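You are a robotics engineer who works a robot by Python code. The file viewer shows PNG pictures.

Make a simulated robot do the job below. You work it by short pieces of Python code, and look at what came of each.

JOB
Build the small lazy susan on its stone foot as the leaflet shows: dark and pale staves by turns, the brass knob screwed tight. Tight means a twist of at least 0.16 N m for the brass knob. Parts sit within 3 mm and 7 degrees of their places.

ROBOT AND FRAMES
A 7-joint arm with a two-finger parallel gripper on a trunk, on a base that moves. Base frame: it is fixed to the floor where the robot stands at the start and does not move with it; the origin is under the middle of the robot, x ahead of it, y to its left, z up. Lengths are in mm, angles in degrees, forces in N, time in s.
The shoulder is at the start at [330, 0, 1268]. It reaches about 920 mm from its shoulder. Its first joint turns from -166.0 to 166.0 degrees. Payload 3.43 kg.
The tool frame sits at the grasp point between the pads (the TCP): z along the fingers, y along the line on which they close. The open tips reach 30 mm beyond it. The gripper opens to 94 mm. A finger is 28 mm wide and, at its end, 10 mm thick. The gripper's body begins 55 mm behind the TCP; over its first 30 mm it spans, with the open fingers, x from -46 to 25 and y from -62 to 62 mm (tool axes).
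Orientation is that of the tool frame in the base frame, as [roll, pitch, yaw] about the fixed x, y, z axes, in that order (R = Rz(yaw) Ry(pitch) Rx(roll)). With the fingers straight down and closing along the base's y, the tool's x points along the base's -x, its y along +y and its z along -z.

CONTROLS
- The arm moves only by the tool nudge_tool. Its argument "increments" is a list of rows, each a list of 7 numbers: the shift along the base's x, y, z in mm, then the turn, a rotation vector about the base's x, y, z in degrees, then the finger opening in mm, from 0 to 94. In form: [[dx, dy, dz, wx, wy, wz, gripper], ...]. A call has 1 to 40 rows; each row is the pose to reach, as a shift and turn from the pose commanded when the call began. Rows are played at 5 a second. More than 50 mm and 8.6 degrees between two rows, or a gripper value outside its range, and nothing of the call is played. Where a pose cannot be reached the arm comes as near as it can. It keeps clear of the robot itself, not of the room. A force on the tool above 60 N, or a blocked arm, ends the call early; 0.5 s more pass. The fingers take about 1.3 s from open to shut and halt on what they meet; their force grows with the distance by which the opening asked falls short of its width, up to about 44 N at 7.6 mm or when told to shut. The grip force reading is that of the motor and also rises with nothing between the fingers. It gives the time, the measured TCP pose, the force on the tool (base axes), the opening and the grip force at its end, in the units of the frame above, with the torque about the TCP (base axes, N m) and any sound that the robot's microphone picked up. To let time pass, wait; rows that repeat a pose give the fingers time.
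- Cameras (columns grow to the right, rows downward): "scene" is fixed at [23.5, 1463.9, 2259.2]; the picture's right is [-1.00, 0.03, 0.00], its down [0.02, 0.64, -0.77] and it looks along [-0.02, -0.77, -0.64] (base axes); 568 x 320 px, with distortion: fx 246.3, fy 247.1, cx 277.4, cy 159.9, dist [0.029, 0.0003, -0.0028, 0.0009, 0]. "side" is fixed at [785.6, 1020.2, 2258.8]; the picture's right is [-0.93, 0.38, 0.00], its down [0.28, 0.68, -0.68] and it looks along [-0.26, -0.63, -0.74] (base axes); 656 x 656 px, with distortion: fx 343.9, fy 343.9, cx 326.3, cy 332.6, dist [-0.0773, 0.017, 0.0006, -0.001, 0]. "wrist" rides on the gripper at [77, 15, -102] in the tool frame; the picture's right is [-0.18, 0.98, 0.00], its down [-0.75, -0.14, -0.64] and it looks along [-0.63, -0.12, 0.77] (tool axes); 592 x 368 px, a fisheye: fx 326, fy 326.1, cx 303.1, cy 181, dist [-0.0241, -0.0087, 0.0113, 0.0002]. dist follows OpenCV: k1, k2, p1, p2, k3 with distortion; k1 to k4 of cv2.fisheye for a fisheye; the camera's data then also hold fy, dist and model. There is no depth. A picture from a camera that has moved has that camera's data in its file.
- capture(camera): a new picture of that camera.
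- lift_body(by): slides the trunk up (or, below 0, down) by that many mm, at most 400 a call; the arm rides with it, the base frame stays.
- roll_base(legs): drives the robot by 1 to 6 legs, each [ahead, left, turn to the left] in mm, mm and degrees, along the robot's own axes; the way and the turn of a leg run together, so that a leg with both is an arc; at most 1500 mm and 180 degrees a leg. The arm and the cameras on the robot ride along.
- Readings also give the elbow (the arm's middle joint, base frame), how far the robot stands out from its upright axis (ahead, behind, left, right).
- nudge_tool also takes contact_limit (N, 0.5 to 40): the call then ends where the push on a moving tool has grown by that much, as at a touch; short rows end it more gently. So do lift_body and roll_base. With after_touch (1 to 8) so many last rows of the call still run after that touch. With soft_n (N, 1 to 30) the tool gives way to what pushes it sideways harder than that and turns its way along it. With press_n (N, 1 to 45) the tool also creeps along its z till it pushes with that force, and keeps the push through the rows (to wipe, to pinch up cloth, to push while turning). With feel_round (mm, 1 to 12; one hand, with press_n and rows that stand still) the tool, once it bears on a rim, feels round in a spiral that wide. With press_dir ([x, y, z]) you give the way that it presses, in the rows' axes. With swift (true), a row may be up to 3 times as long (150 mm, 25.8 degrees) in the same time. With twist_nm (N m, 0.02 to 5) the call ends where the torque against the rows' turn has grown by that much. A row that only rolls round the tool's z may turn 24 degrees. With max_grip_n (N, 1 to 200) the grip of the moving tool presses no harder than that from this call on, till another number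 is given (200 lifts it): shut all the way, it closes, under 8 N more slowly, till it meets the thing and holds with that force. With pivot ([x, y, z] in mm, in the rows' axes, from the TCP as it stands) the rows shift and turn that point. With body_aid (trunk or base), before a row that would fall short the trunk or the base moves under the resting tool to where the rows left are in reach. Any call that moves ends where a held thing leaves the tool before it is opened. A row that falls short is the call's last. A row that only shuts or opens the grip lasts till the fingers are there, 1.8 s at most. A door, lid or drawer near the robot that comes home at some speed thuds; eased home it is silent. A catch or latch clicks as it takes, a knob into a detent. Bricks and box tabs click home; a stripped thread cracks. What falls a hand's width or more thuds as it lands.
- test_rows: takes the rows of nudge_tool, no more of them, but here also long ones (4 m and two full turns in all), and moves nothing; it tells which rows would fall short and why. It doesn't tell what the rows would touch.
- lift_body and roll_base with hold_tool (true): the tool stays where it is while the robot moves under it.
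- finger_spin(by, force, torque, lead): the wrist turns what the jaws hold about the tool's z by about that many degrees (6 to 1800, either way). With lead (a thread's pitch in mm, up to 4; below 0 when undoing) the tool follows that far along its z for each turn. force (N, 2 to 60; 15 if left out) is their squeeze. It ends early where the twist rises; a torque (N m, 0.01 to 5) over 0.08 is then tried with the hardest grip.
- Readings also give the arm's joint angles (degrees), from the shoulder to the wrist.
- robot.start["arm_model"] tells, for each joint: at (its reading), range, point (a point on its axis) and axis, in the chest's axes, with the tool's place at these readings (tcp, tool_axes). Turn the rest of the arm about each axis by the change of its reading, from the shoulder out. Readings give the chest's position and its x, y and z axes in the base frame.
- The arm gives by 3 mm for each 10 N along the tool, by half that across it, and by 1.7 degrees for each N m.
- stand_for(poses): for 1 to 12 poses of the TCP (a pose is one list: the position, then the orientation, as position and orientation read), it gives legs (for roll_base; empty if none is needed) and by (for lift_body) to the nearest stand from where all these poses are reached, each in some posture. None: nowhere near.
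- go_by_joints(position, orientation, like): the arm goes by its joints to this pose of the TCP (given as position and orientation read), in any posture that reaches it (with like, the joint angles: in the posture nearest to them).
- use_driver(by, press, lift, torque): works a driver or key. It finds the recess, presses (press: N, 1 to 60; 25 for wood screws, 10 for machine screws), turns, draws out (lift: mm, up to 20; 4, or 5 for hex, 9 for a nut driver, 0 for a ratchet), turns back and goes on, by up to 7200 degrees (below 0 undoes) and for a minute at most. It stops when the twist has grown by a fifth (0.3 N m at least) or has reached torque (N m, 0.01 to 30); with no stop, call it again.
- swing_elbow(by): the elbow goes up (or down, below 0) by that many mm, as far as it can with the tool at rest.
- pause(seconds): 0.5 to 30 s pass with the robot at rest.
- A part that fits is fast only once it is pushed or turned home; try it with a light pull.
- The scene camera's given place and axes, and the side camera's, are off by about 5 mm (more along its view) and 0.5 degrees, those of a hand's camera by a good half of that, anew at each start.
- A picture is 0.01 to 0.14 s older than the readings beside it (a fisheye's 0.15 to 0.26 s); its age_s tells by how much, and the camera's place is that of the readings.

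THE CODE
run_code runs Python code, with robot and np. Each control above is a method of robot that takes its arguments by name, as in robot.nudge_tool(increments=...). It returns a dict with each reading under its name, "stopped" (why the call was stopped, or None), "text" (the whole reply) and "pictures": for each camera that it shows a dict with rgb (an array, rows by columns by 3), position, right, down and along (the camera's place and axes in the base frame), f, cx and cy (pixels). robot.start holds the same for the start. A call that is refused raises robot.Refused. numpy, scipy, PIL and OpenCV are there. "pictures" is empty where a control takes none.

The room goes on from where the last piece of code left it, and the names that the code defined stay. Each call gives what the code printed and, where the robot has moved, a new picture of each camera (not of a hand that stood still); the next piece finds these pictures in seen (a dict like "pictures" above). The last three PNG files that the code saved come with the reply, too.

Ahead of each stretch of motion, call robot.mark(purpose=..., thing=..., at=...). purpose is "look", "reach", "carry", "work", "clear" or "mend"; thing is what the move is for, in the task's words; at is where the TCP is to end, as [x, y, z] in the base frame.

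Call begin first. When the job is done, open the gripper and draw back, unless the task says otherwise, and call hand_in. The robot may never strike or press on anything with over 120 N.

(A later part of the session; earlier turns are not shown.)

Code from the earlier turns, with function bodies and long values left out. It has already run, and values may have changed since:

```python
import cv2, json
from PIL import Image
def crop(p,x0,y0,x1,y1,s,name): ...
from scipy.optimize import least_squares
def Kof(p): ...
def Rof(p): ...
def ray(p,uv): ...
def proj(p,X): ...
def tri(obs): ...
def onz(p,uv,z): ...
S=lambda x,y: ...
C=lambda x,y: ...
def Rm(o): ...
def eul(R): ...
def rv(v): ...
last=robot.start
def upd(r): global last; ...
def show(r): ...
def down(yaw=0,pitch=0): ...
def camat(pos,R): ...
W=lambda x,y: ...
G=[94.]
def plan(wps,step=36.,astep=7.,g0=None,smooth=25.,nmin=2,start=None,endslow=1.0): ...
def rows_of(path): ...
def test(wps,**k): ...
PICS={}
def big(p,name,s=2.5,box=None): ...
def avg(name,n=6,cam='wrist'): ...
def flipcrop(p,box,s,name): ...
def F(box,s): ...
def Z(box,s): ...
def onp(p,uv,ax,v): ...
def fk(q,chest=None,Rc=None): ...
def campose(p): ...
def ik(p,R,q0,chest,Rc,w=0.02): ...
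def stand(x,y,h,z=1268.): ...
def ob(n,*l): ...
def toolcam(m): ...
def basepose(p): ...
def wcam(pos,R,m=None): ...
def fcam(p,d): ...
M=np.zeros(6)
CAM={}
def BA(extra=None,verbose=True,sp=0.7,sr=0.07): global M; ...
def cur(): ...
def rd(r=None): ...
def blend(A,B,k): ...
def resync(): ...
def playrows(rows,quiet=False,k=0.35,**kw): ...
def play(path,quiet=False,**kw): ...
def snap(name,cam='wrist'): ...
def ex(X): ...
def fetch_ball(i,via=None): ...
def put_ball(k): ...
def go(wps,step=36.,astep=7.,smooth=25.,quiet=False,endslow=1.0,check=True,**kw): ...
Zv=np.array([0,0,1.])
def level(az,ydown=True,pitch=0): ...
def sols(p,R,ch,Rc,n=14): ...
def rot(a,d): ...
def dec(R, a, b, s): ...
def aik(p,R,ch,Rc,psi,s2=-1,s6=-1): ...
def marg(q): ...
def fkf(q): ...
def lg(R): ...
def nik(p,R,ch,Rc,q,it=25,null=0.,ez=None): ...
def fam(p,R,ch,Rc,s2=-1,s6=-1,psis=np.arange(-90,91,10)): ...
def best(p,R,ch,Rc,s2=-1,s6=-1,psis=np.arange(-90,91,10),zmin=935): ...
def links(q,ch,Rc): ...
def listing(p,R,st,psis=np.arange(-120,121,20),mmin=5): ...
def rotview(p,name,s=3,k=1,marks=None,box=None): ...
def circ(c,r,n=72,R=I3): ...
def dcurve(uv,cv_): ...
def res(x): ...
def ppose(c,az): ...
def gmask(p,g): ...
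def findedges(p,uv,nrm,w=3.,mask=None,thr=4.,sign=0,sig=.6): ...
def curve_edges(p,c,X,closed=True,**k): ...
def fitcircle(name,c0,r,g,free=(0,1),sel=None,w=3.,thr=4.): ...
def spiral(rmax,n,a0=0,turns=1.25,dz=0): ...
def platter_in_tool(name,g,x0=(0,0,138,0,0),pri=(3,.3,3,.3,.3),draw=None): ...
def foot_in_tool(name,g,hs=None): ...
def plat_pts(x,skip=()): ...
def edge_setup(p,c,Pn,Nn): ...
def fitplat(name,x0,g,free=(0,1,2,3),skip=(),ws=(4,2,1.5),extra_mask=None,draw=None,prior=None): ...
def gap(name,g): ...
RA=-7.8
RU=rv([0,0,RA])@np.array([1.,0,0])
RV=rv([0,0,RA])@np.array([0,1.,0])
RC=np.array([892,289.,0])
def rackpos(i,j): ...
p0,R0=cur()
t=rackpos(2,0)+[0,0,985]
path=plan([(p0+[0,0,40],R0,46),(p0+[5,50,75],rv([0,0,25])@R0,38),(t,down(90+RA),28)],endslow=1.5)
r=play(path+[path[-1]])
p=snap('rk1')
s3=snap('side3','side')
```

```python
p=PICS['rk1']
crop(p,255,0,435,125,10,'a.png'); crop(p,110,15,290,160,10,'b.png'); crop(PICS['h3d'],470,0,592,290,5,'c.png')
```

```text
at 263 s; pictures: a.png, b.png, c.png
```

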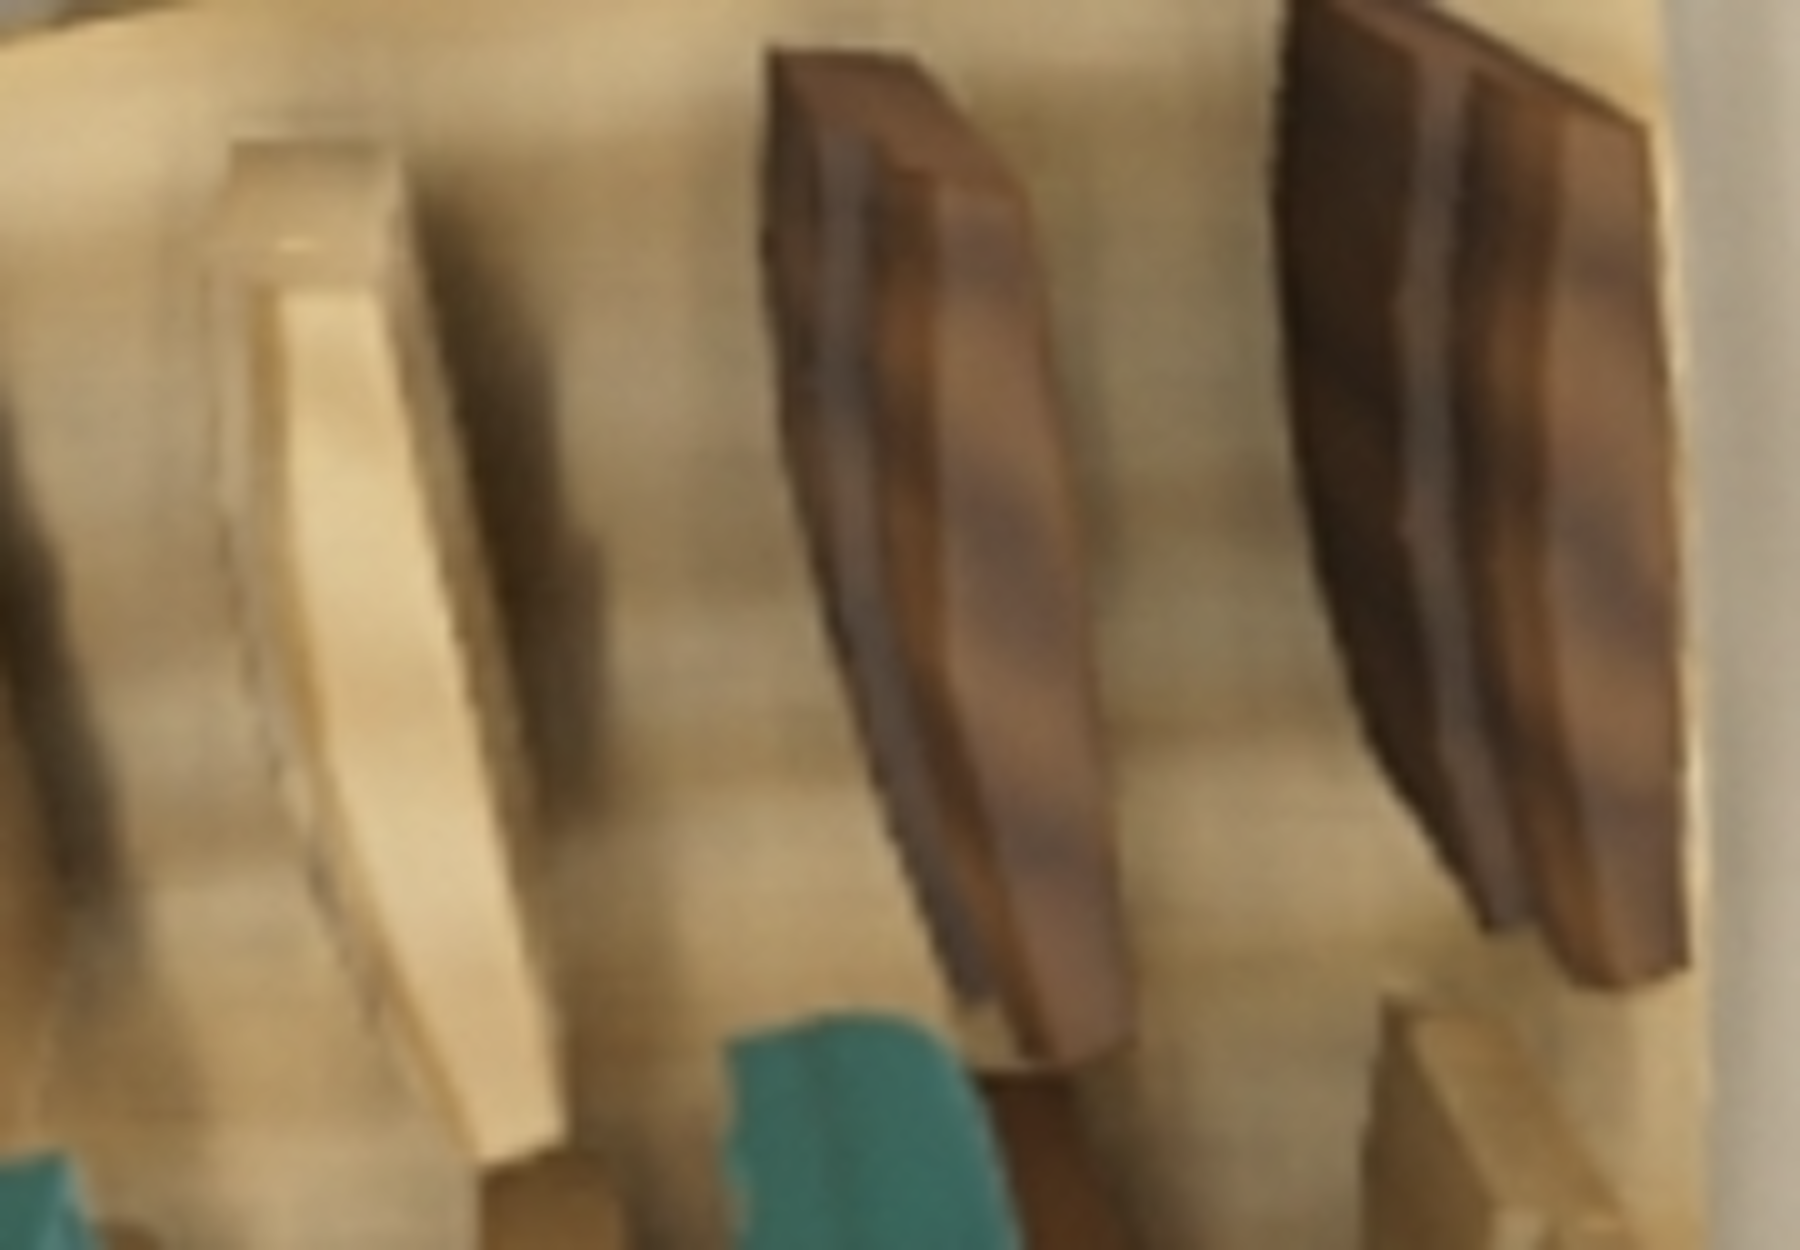

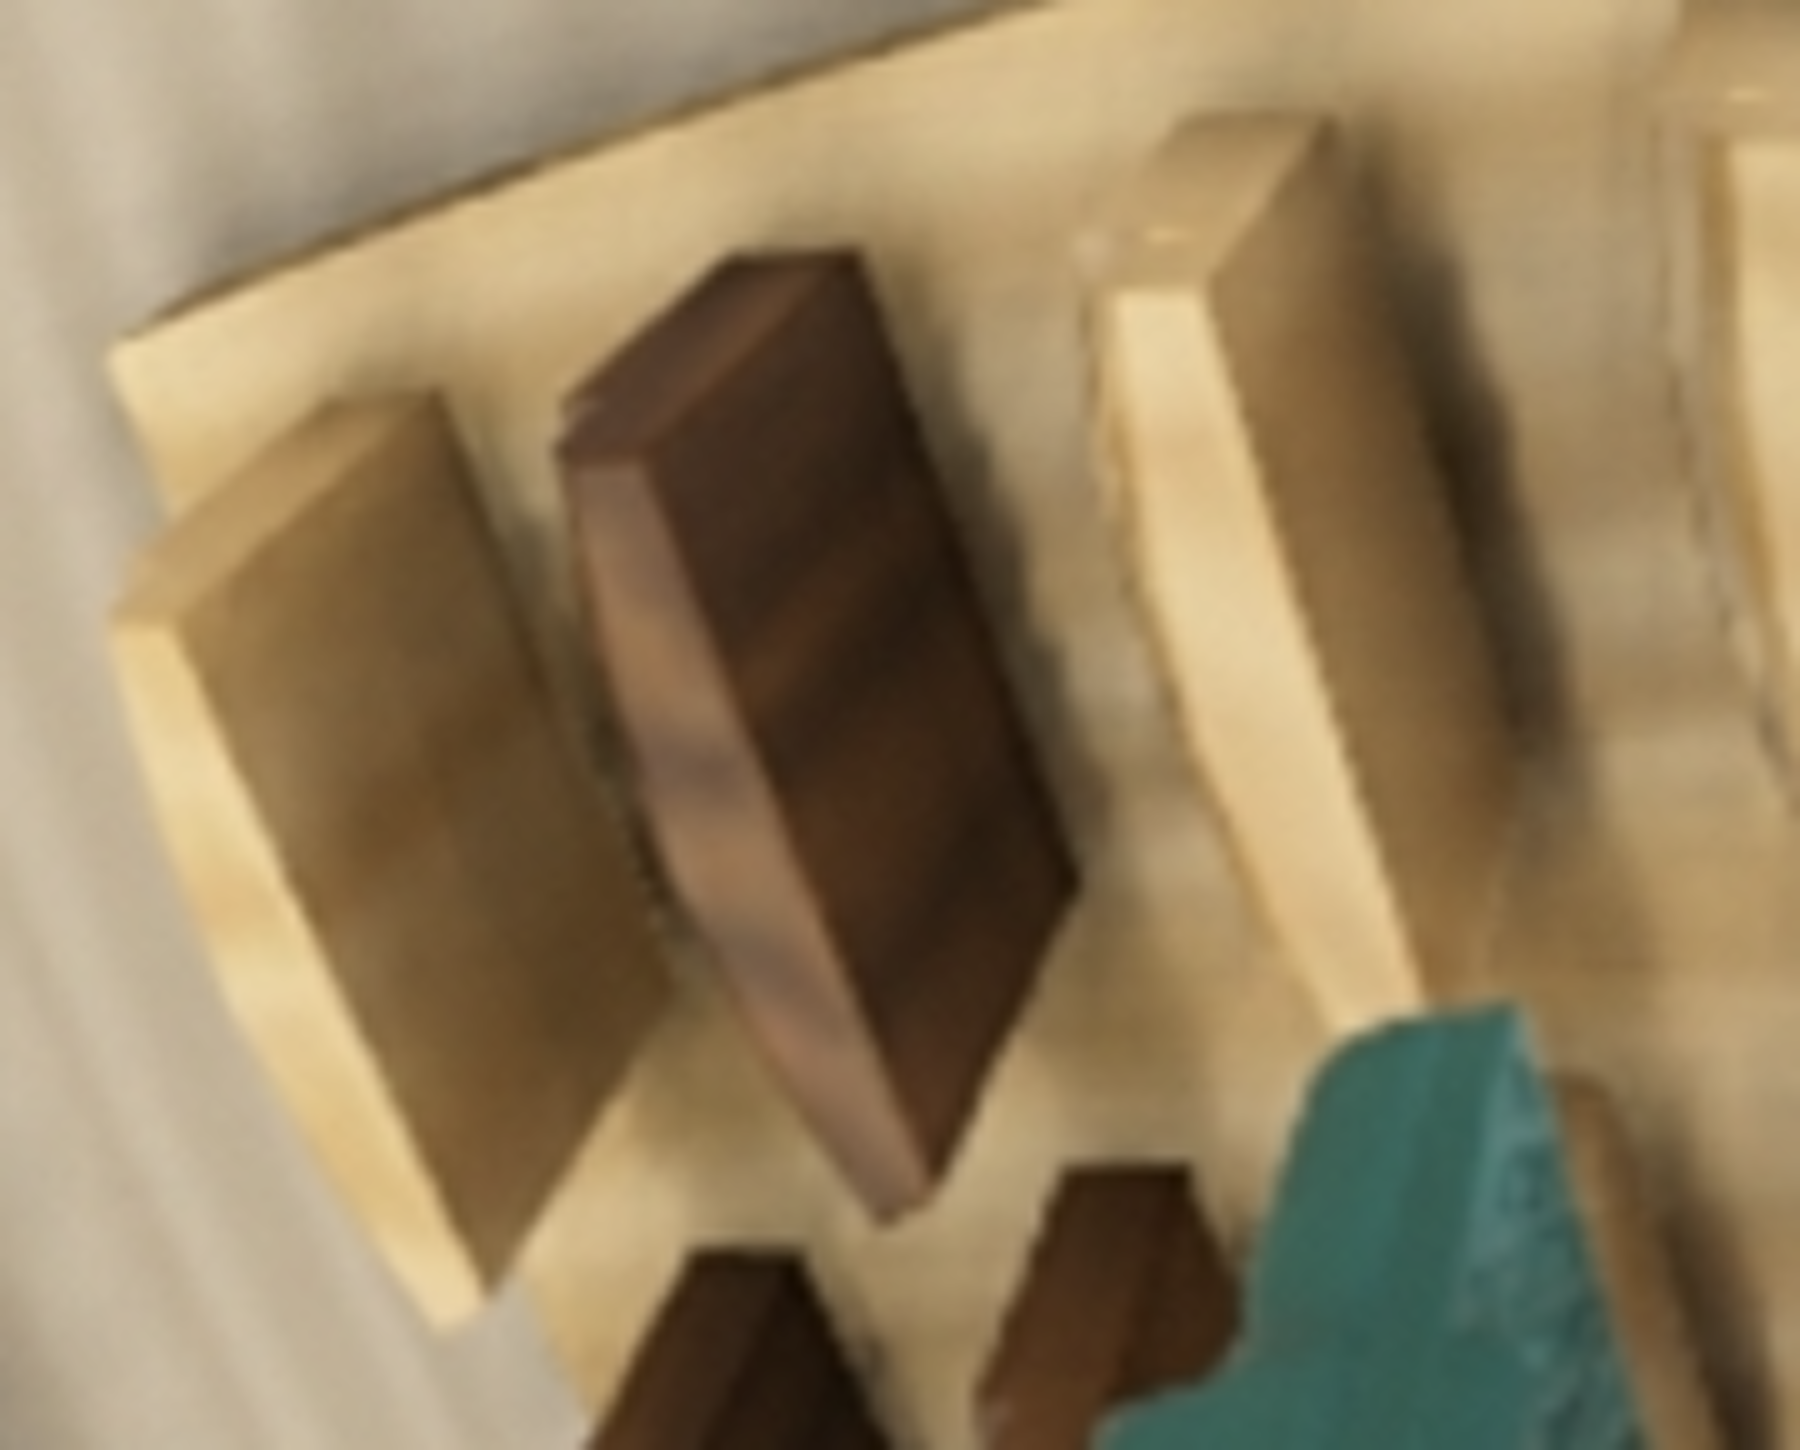

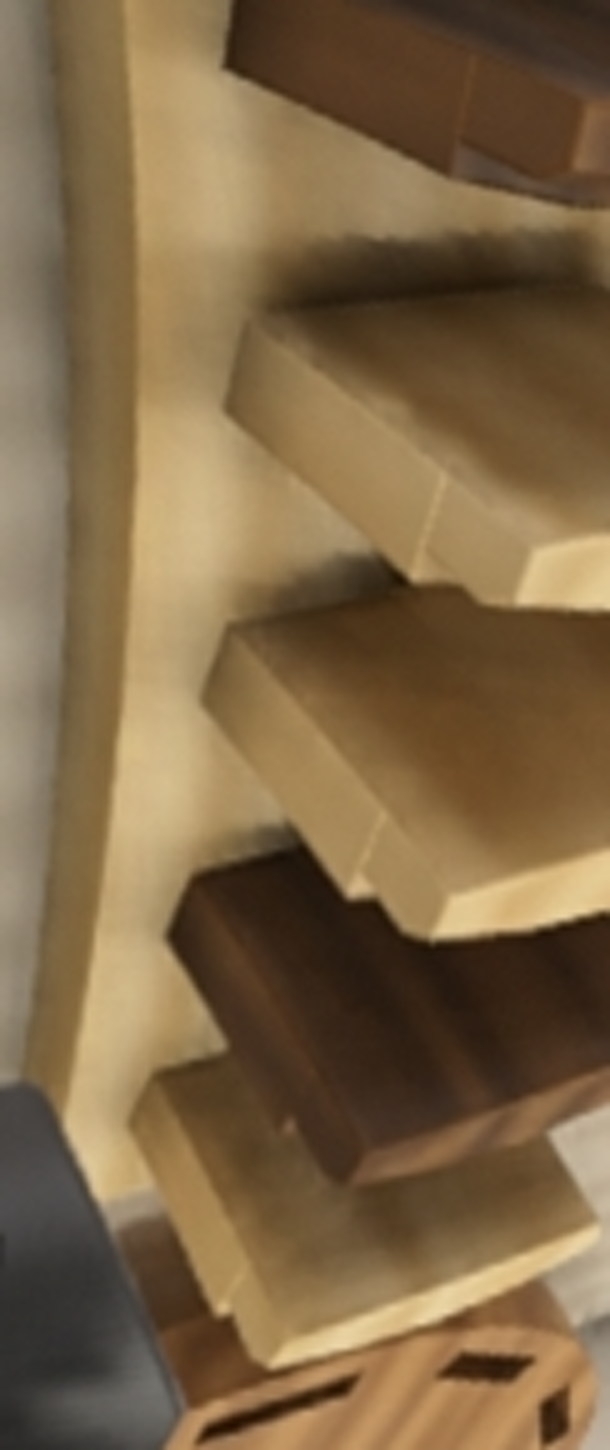

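```python
A_=Z((255,0),10); B_=Z((110,15),10); C_=Z((470,0),5)
cor={'2ti':(A_(372,292),C_(533,548)),'2to':(A_(282,293),C_(515,603)),'2bi':(A_(398,146),C_(250,317)),'2bo':(A_(232,146),C_(225,408)),'2lo':(A_(205,250),C_(410,583)),
'3bi':(B_(1335,118),C_(228,625)),'3bo':(B_(1185,118),C_(202,703)),'3ti':(B_(1202,290),C_(447,895)),'3to':(B_(1117,292),C_(432,940)),'3lo':(B_(1078,243),C_(348,895)),
'4bi':(B_(860,250),C_(193,875)),'4bo':(B_(735,256),C_(167,938)),'4ti':(B_(643,460),C_(362,1155)),'4to':(B_(578,462),C_(350,1185)),'4lo':(B_(562,410),C_(283,1132)),
'5bi':(B_(440,390),C_(155,1072)),'5ti':(B_(172,625),C_(278,1342)),'5to':(B_(115,625),C_(268,1366)),'5tif':(B_(485,1305),C_(597,1220)),'5bif':(B_(675,1000),C_(548,1130))}
RM_=np.array([RU,RV,Zv])
for k,(a,b) in cor.items():
    X,e=tri([(CAM['rk1'],a),(CAM['h3d'],b)]); print(k,RM_@(X-RC),e[0],e[1])
c=CAM['rk1']
for n,uv in [('2tif',A_(565,1135)),('2tof',A_(482,1165)),('2 outer mid',A_(292,560)),('2 outer mid2',A_(335,780)),('2 inner mid',A_(462,690)),('4tif',B_(935,1195)),('4tof',B_(885,1225)),('1ti',A_(1018,203)),('1tif',A_(1135,1040)),('0ti',A_(1645,128)),('0tif',A_(1690,965))]: print(n,RM_@(onz(c,uv,887.5)-RC))
z33=Z((0,0),3.3)
for n,uv in [('r2 2 ti',z33(1050,489)),('r2 2 tif',z33(1090,678)),('r2 0 ti',z33(1397,435)),('r2 0 tif',z33(1394,630)),('r2 5 ti',z33(570,570))]: print(n,RM_@(onz(c,uv,887.5)-RC))
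print('rack corner',RM_@(onz(c,B_(108,358),836)-RC))
```

```text
2ti [-23.9 -78.3 891.1] [1.  0.5] [-0.8  1.1]
2to [-18.6 -79.3 891.2] [0.9 0.4] [-0.8  1. ]
2bi [-24.5 -78.1 840.6] [0.8 0.4] [-0.6  0.9]
2bo [-12.5 -80.1 838.7] [1.2 0.6] [-1.   1.3]
2lo [-12.6 -80.4 877.1] [0.3 0.2] [-0.3  0.3]
3bi [ 15.9 -77.1 839.9] [0.4 0.2] [-0.4  0.4]
3bo [ 27. -80. 840.] [0.7 0.4] [-0.6  0.7]
3ti [ 16.  -77.6 890.7] [0.4 0.2] [-0.4  0.4]
3to [ 20.9 -79.  891.8] [0.6 0.3] [-0.5  0.6]
3lo [ 26.9 -79.9 877.2] [0.5 0.3] [-0.4  0.5]
4bi [ 55.8 -76.8 840.2] [0.5 0.3] [-0.4  0.5]
4bo [ 66.  -79.6 840.8] [0.3 0.2] [-0.3  0.3]
4ti [ 55.9 -77.  891.2] [0.2 0.1] [-0.2  0.2]
4to [ 59.8 -78.3 892.3] [0.4 0.3] [-0.4  0.4]
4lo [ 67.  -78.9 877.3] [0.6 0.4] [-0.6  0.6]
5bi [ 95.3 -76.3 840.5] [0.7 0.4] [-0.7  0.6]
5ti [ 96.4 -76.6 890.5] [-0.1 -0. ] [ 0. -0.]
5to [ 99.7 -78.3 892. ] [0.3 0.2] [-0.3  0.3]
5tif [ 95.2 -16.2 891. ] [0.6 0.4] [-0.6  0.5]
5bif [ 70.7 -36.2 887.7] [0.2 0.1] [-0.2  0.2]
2tif [-24.3 -16.3 887.5]
2tof [-18.2 -15.  887.5]
2 outer mid [-14.6 -61.2 887.5]
2 outer mid2 [-14.2 -45.5 887.5]
2 inner mid [-23.5 -50.2 887.5]
4tif [ 57.1 -15.6 887.5]
4tof [ 61.9 -14.  887.5]
1ti [-63.2 -77.2 887.5]
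1tif [-64.5 -17.1 887.5]
0ti [-104.2  -78.6  887.5]
0tif [-105.3  -17.6  887.5]
r2 2 ti [-24.3  13.6 887.5]
r2 2 tif [-25.4  74.2 887.5]
r2 0 ti [-105.3   12.3  887.5]
r2 0 tif [-107.3   73.4  887.5]
r2 5 ti [ 97.5  13.5 887.5]
rack corner [128.8 -89.9 836. ]
at 263 s; pictures: none, as the robot has not moved
```

```python
c=CAM['rk1']
gp=[(2,0,-1,A_(372,292)),(2,0,1,A_(565,1135)),(3,0,-1,B_(1202,290)),(4,0,-1,B_(643,460)),(4,0,1,B_(935,1195)),(5,0,-1,B_(172,625)),(5,0,1,B_(485,1305)),(1,0,-1,A_(1018,203)),(1,0,1,A_(1135,1040)),(0,0,-1,A_(1645,128)),(0,0,1,A_(1690,965)),(2,1,-1,z33(1050,489)),(2,1,1,z33(1090,678)),(0,1,-1,z33(1397,435)),(0,1,1,z33(1394,630)),(5,1,-1,z33(570,570))]
def gridpt(x,i,j,s=0,t=0):
    Rr=rv([0,0,x[3]]); return x[:3]+Rr@np.array([(i-2.5)*40+t,(j-.5)*x[4]+s*x[5],0])
s=least_squares(lambda x:np.concatenate([proj(c,gridpt(x,i,j,s))-uv for i,j,s,uv in gp]),[888,287,891,-7,90,30.5],loss='soft_l1'); GR=s.x; print(np.round(GR,2).tolist(),np.round(s.fun,1))
Tp,TR=basepose(PICS['rk1']); print(Tp,cur()[0])
p0,R0=cur()
t=gridpt(GR,2,0,0,7.3); t[2]=GR[2]-2
RAk=down(90+GR[3]); tg=p0+(t-Tp); print(tg)
path=plan([(tg+[0,0,50],RAk,28),(tg,RAk,28)],step=24,smooth=16,endslow=1.6)
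r=play(path+[path[-1]])
p=snap('s1a'); big(p,'a.png',7,(200,40,400,260))
```

```text
[887.25, 286.52, 890.28, -7.08, 89.34, 30.07] [ 0.3  0.6 -0.5 -0.2 -0.3  0.3 -0.2 -0.2 -0.   0.2 -0.1  0.1  0.2 -0.2  0.7 -1.2  0.   0.1  0.3  0.1 -0.2  0.2  0.  -0.5 -0.3 -0.1  0.3 -0.3 -1.1
 -0.1  0.7  1.1]
[864.8 249.7 984.6] [865.  250.2 984.9]
[869.4 244.3 888.5]
{'t': 265.0, 'position': [869.6, 243.7, 888.7], 'orientation': [-179.9, 0.2, -96.9], 'wrist_force': [-0.3, 0.2, -0.5], 'wrist_torque': [-0.01, 0.0, 0.04], 'grip_width': 27.7, 'grasp_force': 0.0, 'joint angles': [-118.7, -51.5, 68.5, 110.5, 46.8, -86.9, -25.1], 'elbow': [617.7, 13.2, 1136.2], 'stopped': None}
  > joints allow a turn about the tool's z of: [240.0, -150.0]
  read-pred [ 0.2 -0.6  0.2]
at 265 s; pictures: scene, wrist, side, a.png
```

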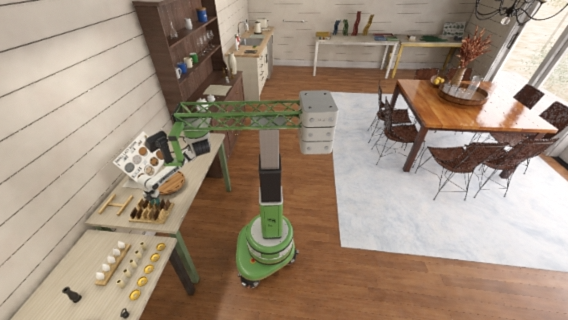

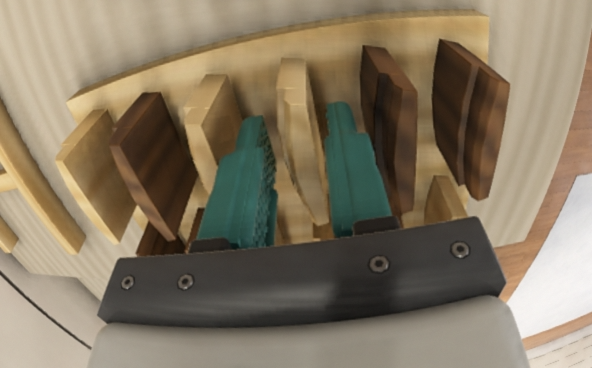

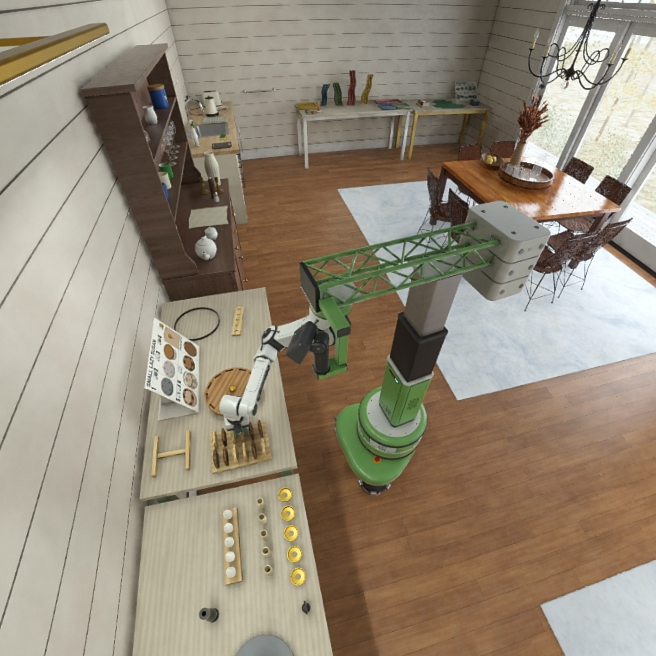

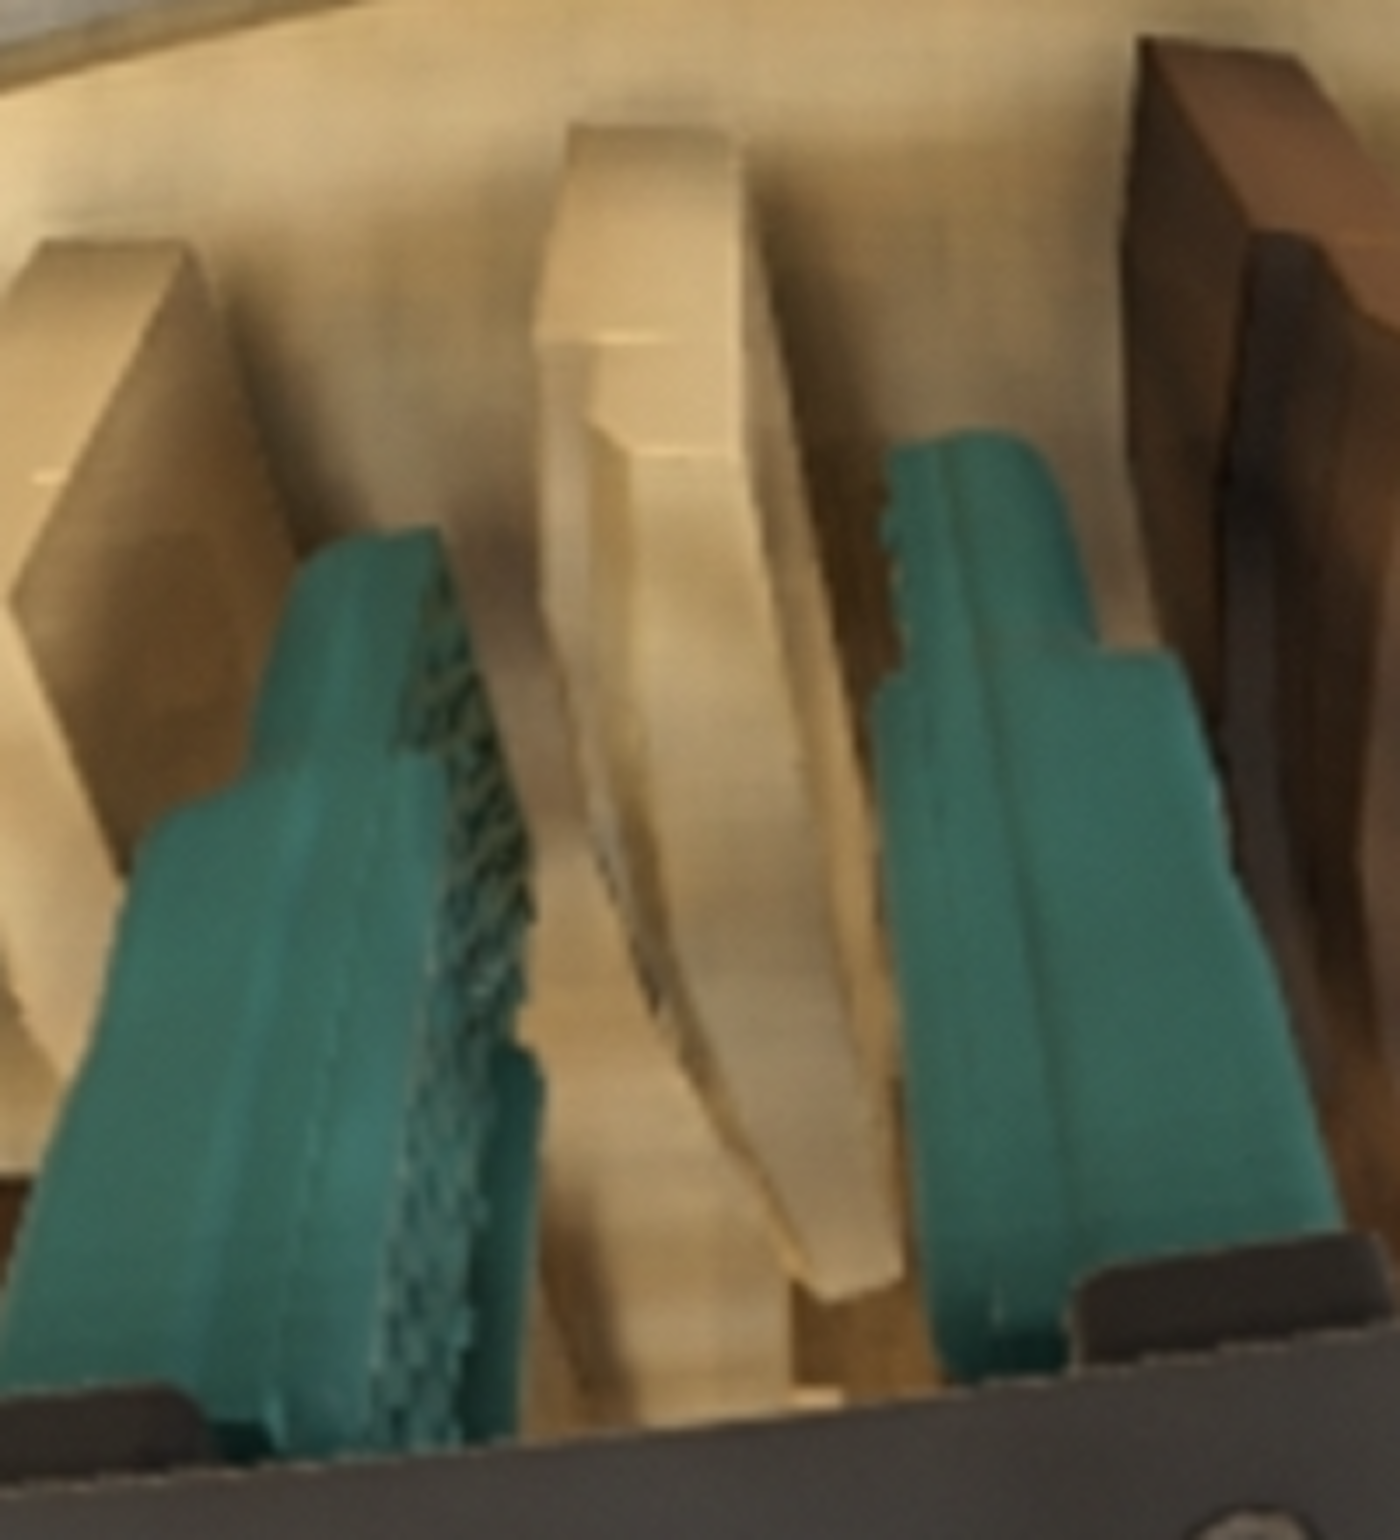

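```python
z7=Z((200,40),7)
def spt(m,k,s):
    hw,H,hl,Te,Tu,Tt,hc=m; b=np.tan(np.radians(15))
    t,h={'bi':(0,0),'ti':(0,H),'bo':(Te,0),'lo':(Te,hl),'lw':(Tu,hl),'ch':(Tu,hc),'to':(Tt,H)}[k]
    return np.array([t,s*(hw+b*t),h])
O=[('s1a',2,k,s,z7(*uv)) for k,s,uv in [('ti',-1,(738,457)),('to',-1,(630,458)),('ti',1,(902,1278)),('to',1,(828,1302)),('bi',-1,(738,128)),('bo',-1,(570,126)),('lo',-1,(535,347)),('lw',-1,(590,343)),('ch',-1,(587,420))]]
O+=[('s1a',1,'bo',-1,z7(1143,36)),('s1a',1,'bi',-1,z7(1295,55)),('s1a',1,'lo',-1,z7(1253,232)),('s1a',3,'bo',-1,z7(42,241)),('s1a',3,'bi',-1,z7(188,243)),('s1a',3,'ti',-1,z7(10,600))]
for k,(a,b) in cor.items():
    if k=='5bif': continue
    O+=[('rk1',int(k[0]),k[1:3],1 if len(k)>3 else -1,a),('h3d',int(k[0]),k[1:3],1 if len(k)>3 else -1,b)]
O+=[('rk1',i,'ti',s,uv) for i,j,s,uv in gp if j==0 and (s>0 or i<2)]+[('rk1',2,'to',1,A_(482,1165)),('rk1',4,'to',1,B_(885,1225)),('rk1',4,'bi',1,B_(1080,885))]
nm=['rk1','s1a','h3d']
def res(x):
    m=x[:7]; g=x[7:11]; Rr=rv([0,0,g[3]]); cs={}
    r=[x[11:29].reshape(3,6)/[.7,.7,.7,.07,.07,.07],x[29:].reshape(6,2)/.3]
    for i,n in enumerate(nm):
        d=x[11+6*i:17+6*i]; bp=basepose(PICS[n]); cs[n]=wcam(bp[0]+d[:3],rv(d[3:])@bp[1])
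    for n,i,k,s,uv in O: r.append((proj(cs[n],g[:3]+Rr@(spt(m,k,s)+[(i-2)*40+x[29+2*i],x[30+2*i],0]))-uv)/.4)
    res.cs=cs
    return np.concatenate([np.ravel(a) for a in r])
s=least_squares(res,np.r_[30.2,50,36,11,7.5,4.8,46,862,245,840,-7,np.zeros(30)],loss='soft_l1'); res(s.x)
SM=s.x[:7]; print(np.round(SM,2).tolist(),np.round(s.x[7:11],2).tolist(),s.x[11:29].reshape(3,6),s.x[29:],s.cost,len(s.fun))
G20=s.x[7:11].copy()
d=s.x[17:23]; bp=basepose(PICS['s1a']); Tp,TR=bp[0]+d[:3],rv(d[3:])@bp[1]
o=G20[:3]+rv([0,0,G20[3]])@np.r_[s.x[33:35],0]; print('stave origin in tool',TR.T@(o-Tp)); S1O=TR.T@(o-Tp)
c=res.cs['s1a']; Rr=rv([0,0,G20[3]])
for uv in [(543,600),(600,850),(660,1030)]: print('ledge outer',Rr.T@(onz(c,z7(*uv),o[2]+SM[2])-o))
for uv in [(632,640),(655,820),(690,990)]: print('top outer',Rr.T@(onz(c,z7(*uv),o[2]+SM[1])-o))
```

```text
[30.11, 51.21, 37.82, 10.84, 7.66, 5.26, 47.66] [861.78, 245.06, 838.86, -6.99] [[-0.2  0.3  0.2 -0.   0.   0. ]
 [-0.5 -0.2 -0.6  0.  -0.  -0. ]
 [ 1.3 -0.1  0.3 -0.  -0.  -0. ]] [-0.1 -0.   0.2  0.1  0.   0.  -0.1 -0.1 -0.   0.1  0.1 -0.1] 50.92918847906814 156
stave origin in tool [-0.6  7.7 49.8]
ledge outer [ 14.1 -16.6  37.8]
ledge outer [14.7  1.9 37.8]
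ledge outer [14.  17.3 37.8]
top outer [  7.4 -20.8  51.2]
top outer [ 8.6 -9.2 51.2]
top outer [ 9.   3.2 51.2]
at 265 s; pictures: none, as the robot has not moved
```

```python
p0,R0=cur()
r=playrows([[0,0,0,0,0,0,0]],max_grip_n=200)
snap('s1b')
if 11<r['grip_width']<17:
    robot.mark(purpose='carry',thing='pale stave',at=[979,6,925])
    r=playrows([[0,0,z,0,0,0,0] for z in (3,9,19,34,52,68,77,80)])
    p=snap('s1c'); big(p,'a.png',7,(200,20,400,250))
```

```text
{'t': 266.0, 'position': [869.6, 243.9, 888.6], 'orientation': [-179.8, 0.2, -96.9], 'wrist_force': [1.6, 0.1, -0.4], 'wrist_torque': [-0.02, -0.13, 0.0], 'grip_width': 15.2, 'grasp_force': 43.8, 'joint angles': [-118.9, -51.4, 68.5, 110.4, 46.6, -86.9, -25.0], 'elbow': [616.0, 15.1, 1135.9], 'stopped': None}
  > mean force: [0.59, 0.06, -0.08]
  > joints allow a turn about the tool's z of: [240.0, -150.0]
  read-pred [ 0.1 -0.2  0. ]
{'t': 268.0, 'position': [870.3, 245.5, 967.1], 'orientation': [-179.9, 0.2, -96.9], 'wrist_force': [-0.3, 0.7, -0.3], 'wrist_torque': [-0.02, -0.02, -0.01], 'grip_width': 15.1, 'grasp_force': 44.2, 'joint angles': [-119.0, -55.7, 75.4, 120.2, 53.5, -95.8, -21.3], 'elbow': [629.2, -2.9, 1159.1], 'stopped': None}
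  > joints allow a turn about the tool's z of: [210.0, -150.0]
  read-pred [ 0.8  1.5 -1.5]
at 268 s; pictures: scene, wrist, side, a.png
```

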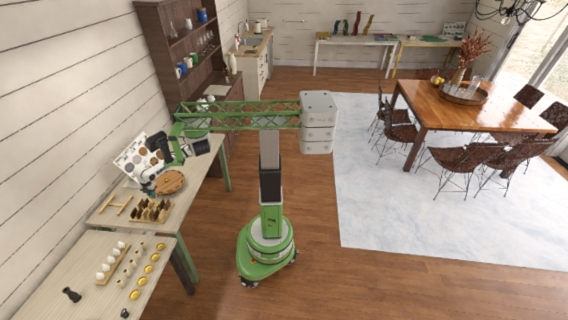

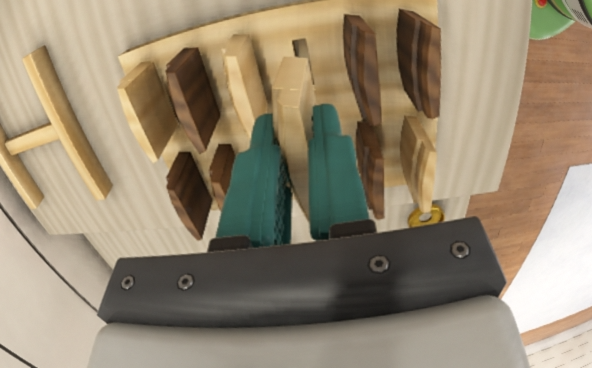

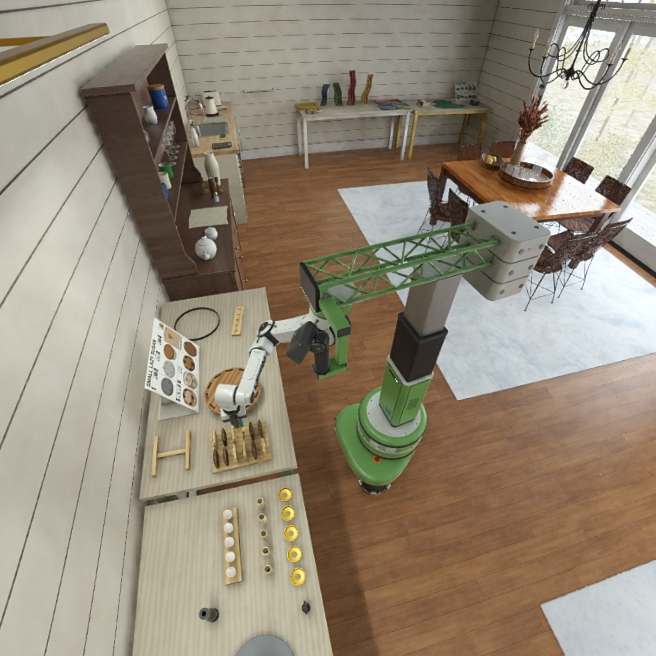

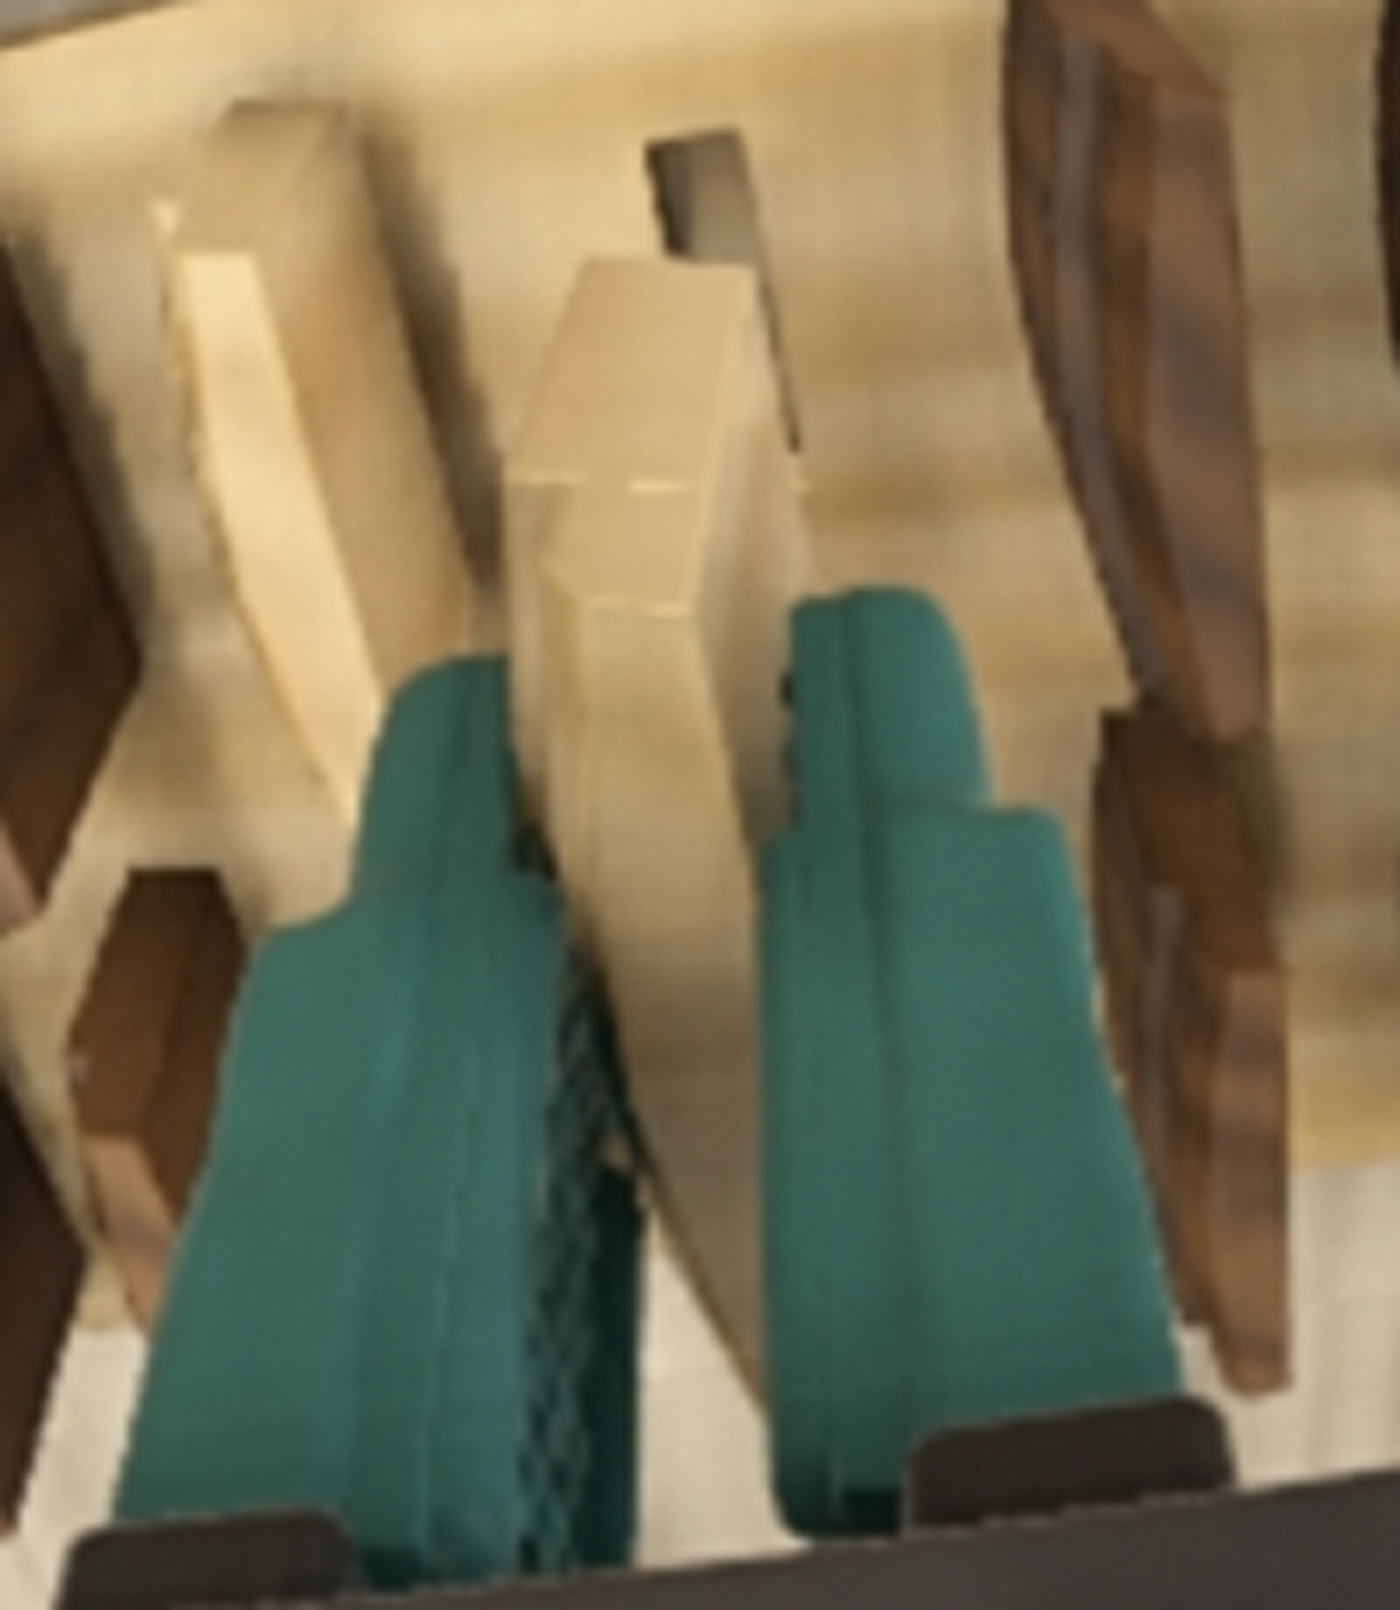

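```python
tc=toolcam(M); z7b=Z((200,20),7)
RSA=np.array([[0,-1,0],[-1,0,0],[0,0,-1.]])   # stave (t,s,h) -> tool, grip A
def sdpose(x,Rs=RSA): return x[:3],rv(x[3:6])@Rs
def fitcorners(obs,x0):
    def res(x):
        o,Rr=sdpose(x); return np.r_[np.concatenate([proj(tc,o+Rr@spt(SM,k,s))-uv for k,s,uv in obs])/.3,(x-x0)/[3,3,1,5,3,3]]
    s=least_squares(res,x0); return np.round(s.x,2),np.round(s.fun*.3,1)
x0=np.r_[S1O,0,0,0]
print(*fitcorners([(k,s,uv) for n,i,k,s,uv in O if n=='s1a' and i==2],x0))
ob1=[(k,-1,z7b(*uv)) for k,uv in [('bi',(755,266)),('bo',(590,258)),('ti',(695,615)),('to',(583,604)),('lo',(507,478)),('ch',(545,567))]]
xs,e=fitcorners(ob1,x0); print(xs.tolist(),e)
# the empty rack slot in the stave's former frame
c=CAM['s1c']; Rr=rv([0,0,G20[3]])
nb=[(3,'ti',z7b(250,253)),(3,'to',z7b(178,255)),(3,'bo',z7b(230,102)),(1,'ti',z7b(1226,97))]
off=np.mean([onz(c,uv,G20[2]+spt(SM,k,-1)[2])-(G20[:3]+Rr@(spt(SM,k,-1)+[(i-2)*40,0,0])) for i,k,uv in nb],0); print('off',off)
for uv in [(645,146),(738,128),(802,448)]: print(Rr.T@(onz(c,z7b(*uv),G20[2])-off-G20[:3]))
im=np.hstack([cv2.resize(PICS[n]['rgb'][40:250,255:345],None,fx=6,fy=6,interpolation=cv2.INTER_CUBIC) for n in('s1a','s1b','s1c')]); Image.fromarray(im).save('a.png')
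```

```text
[-0.3  7.9 49.6 -0.2  0.4 -0. ] [ 0.2  0.8  0.  -0.3  0.2 -0.1  0.  -0.1 -0.5  0.8  0.4 -0.4 -0.3 -1.   0.4  0.1 -0.5  0.2  0.   0.  -0.1 -0.   0.  -0. ]
[0.15, 9.32, 48.8, -4.27, 0.64, -0.14] [-0.3  0.3  0.2 -0.5 -0.2 -0.2  0.2 -0.1  0.3  0.4 -0.1 -0.   0.1  0.2 -0.3 -0.3  0.1 -0. ]
off [1.5 0.2 0. ]
[ 10.2 -18.9   0. ]
[  0.4 -19.1   0. ]
[ 0.2 18.5  0. ]
at 268 s; pictures: a.png
```

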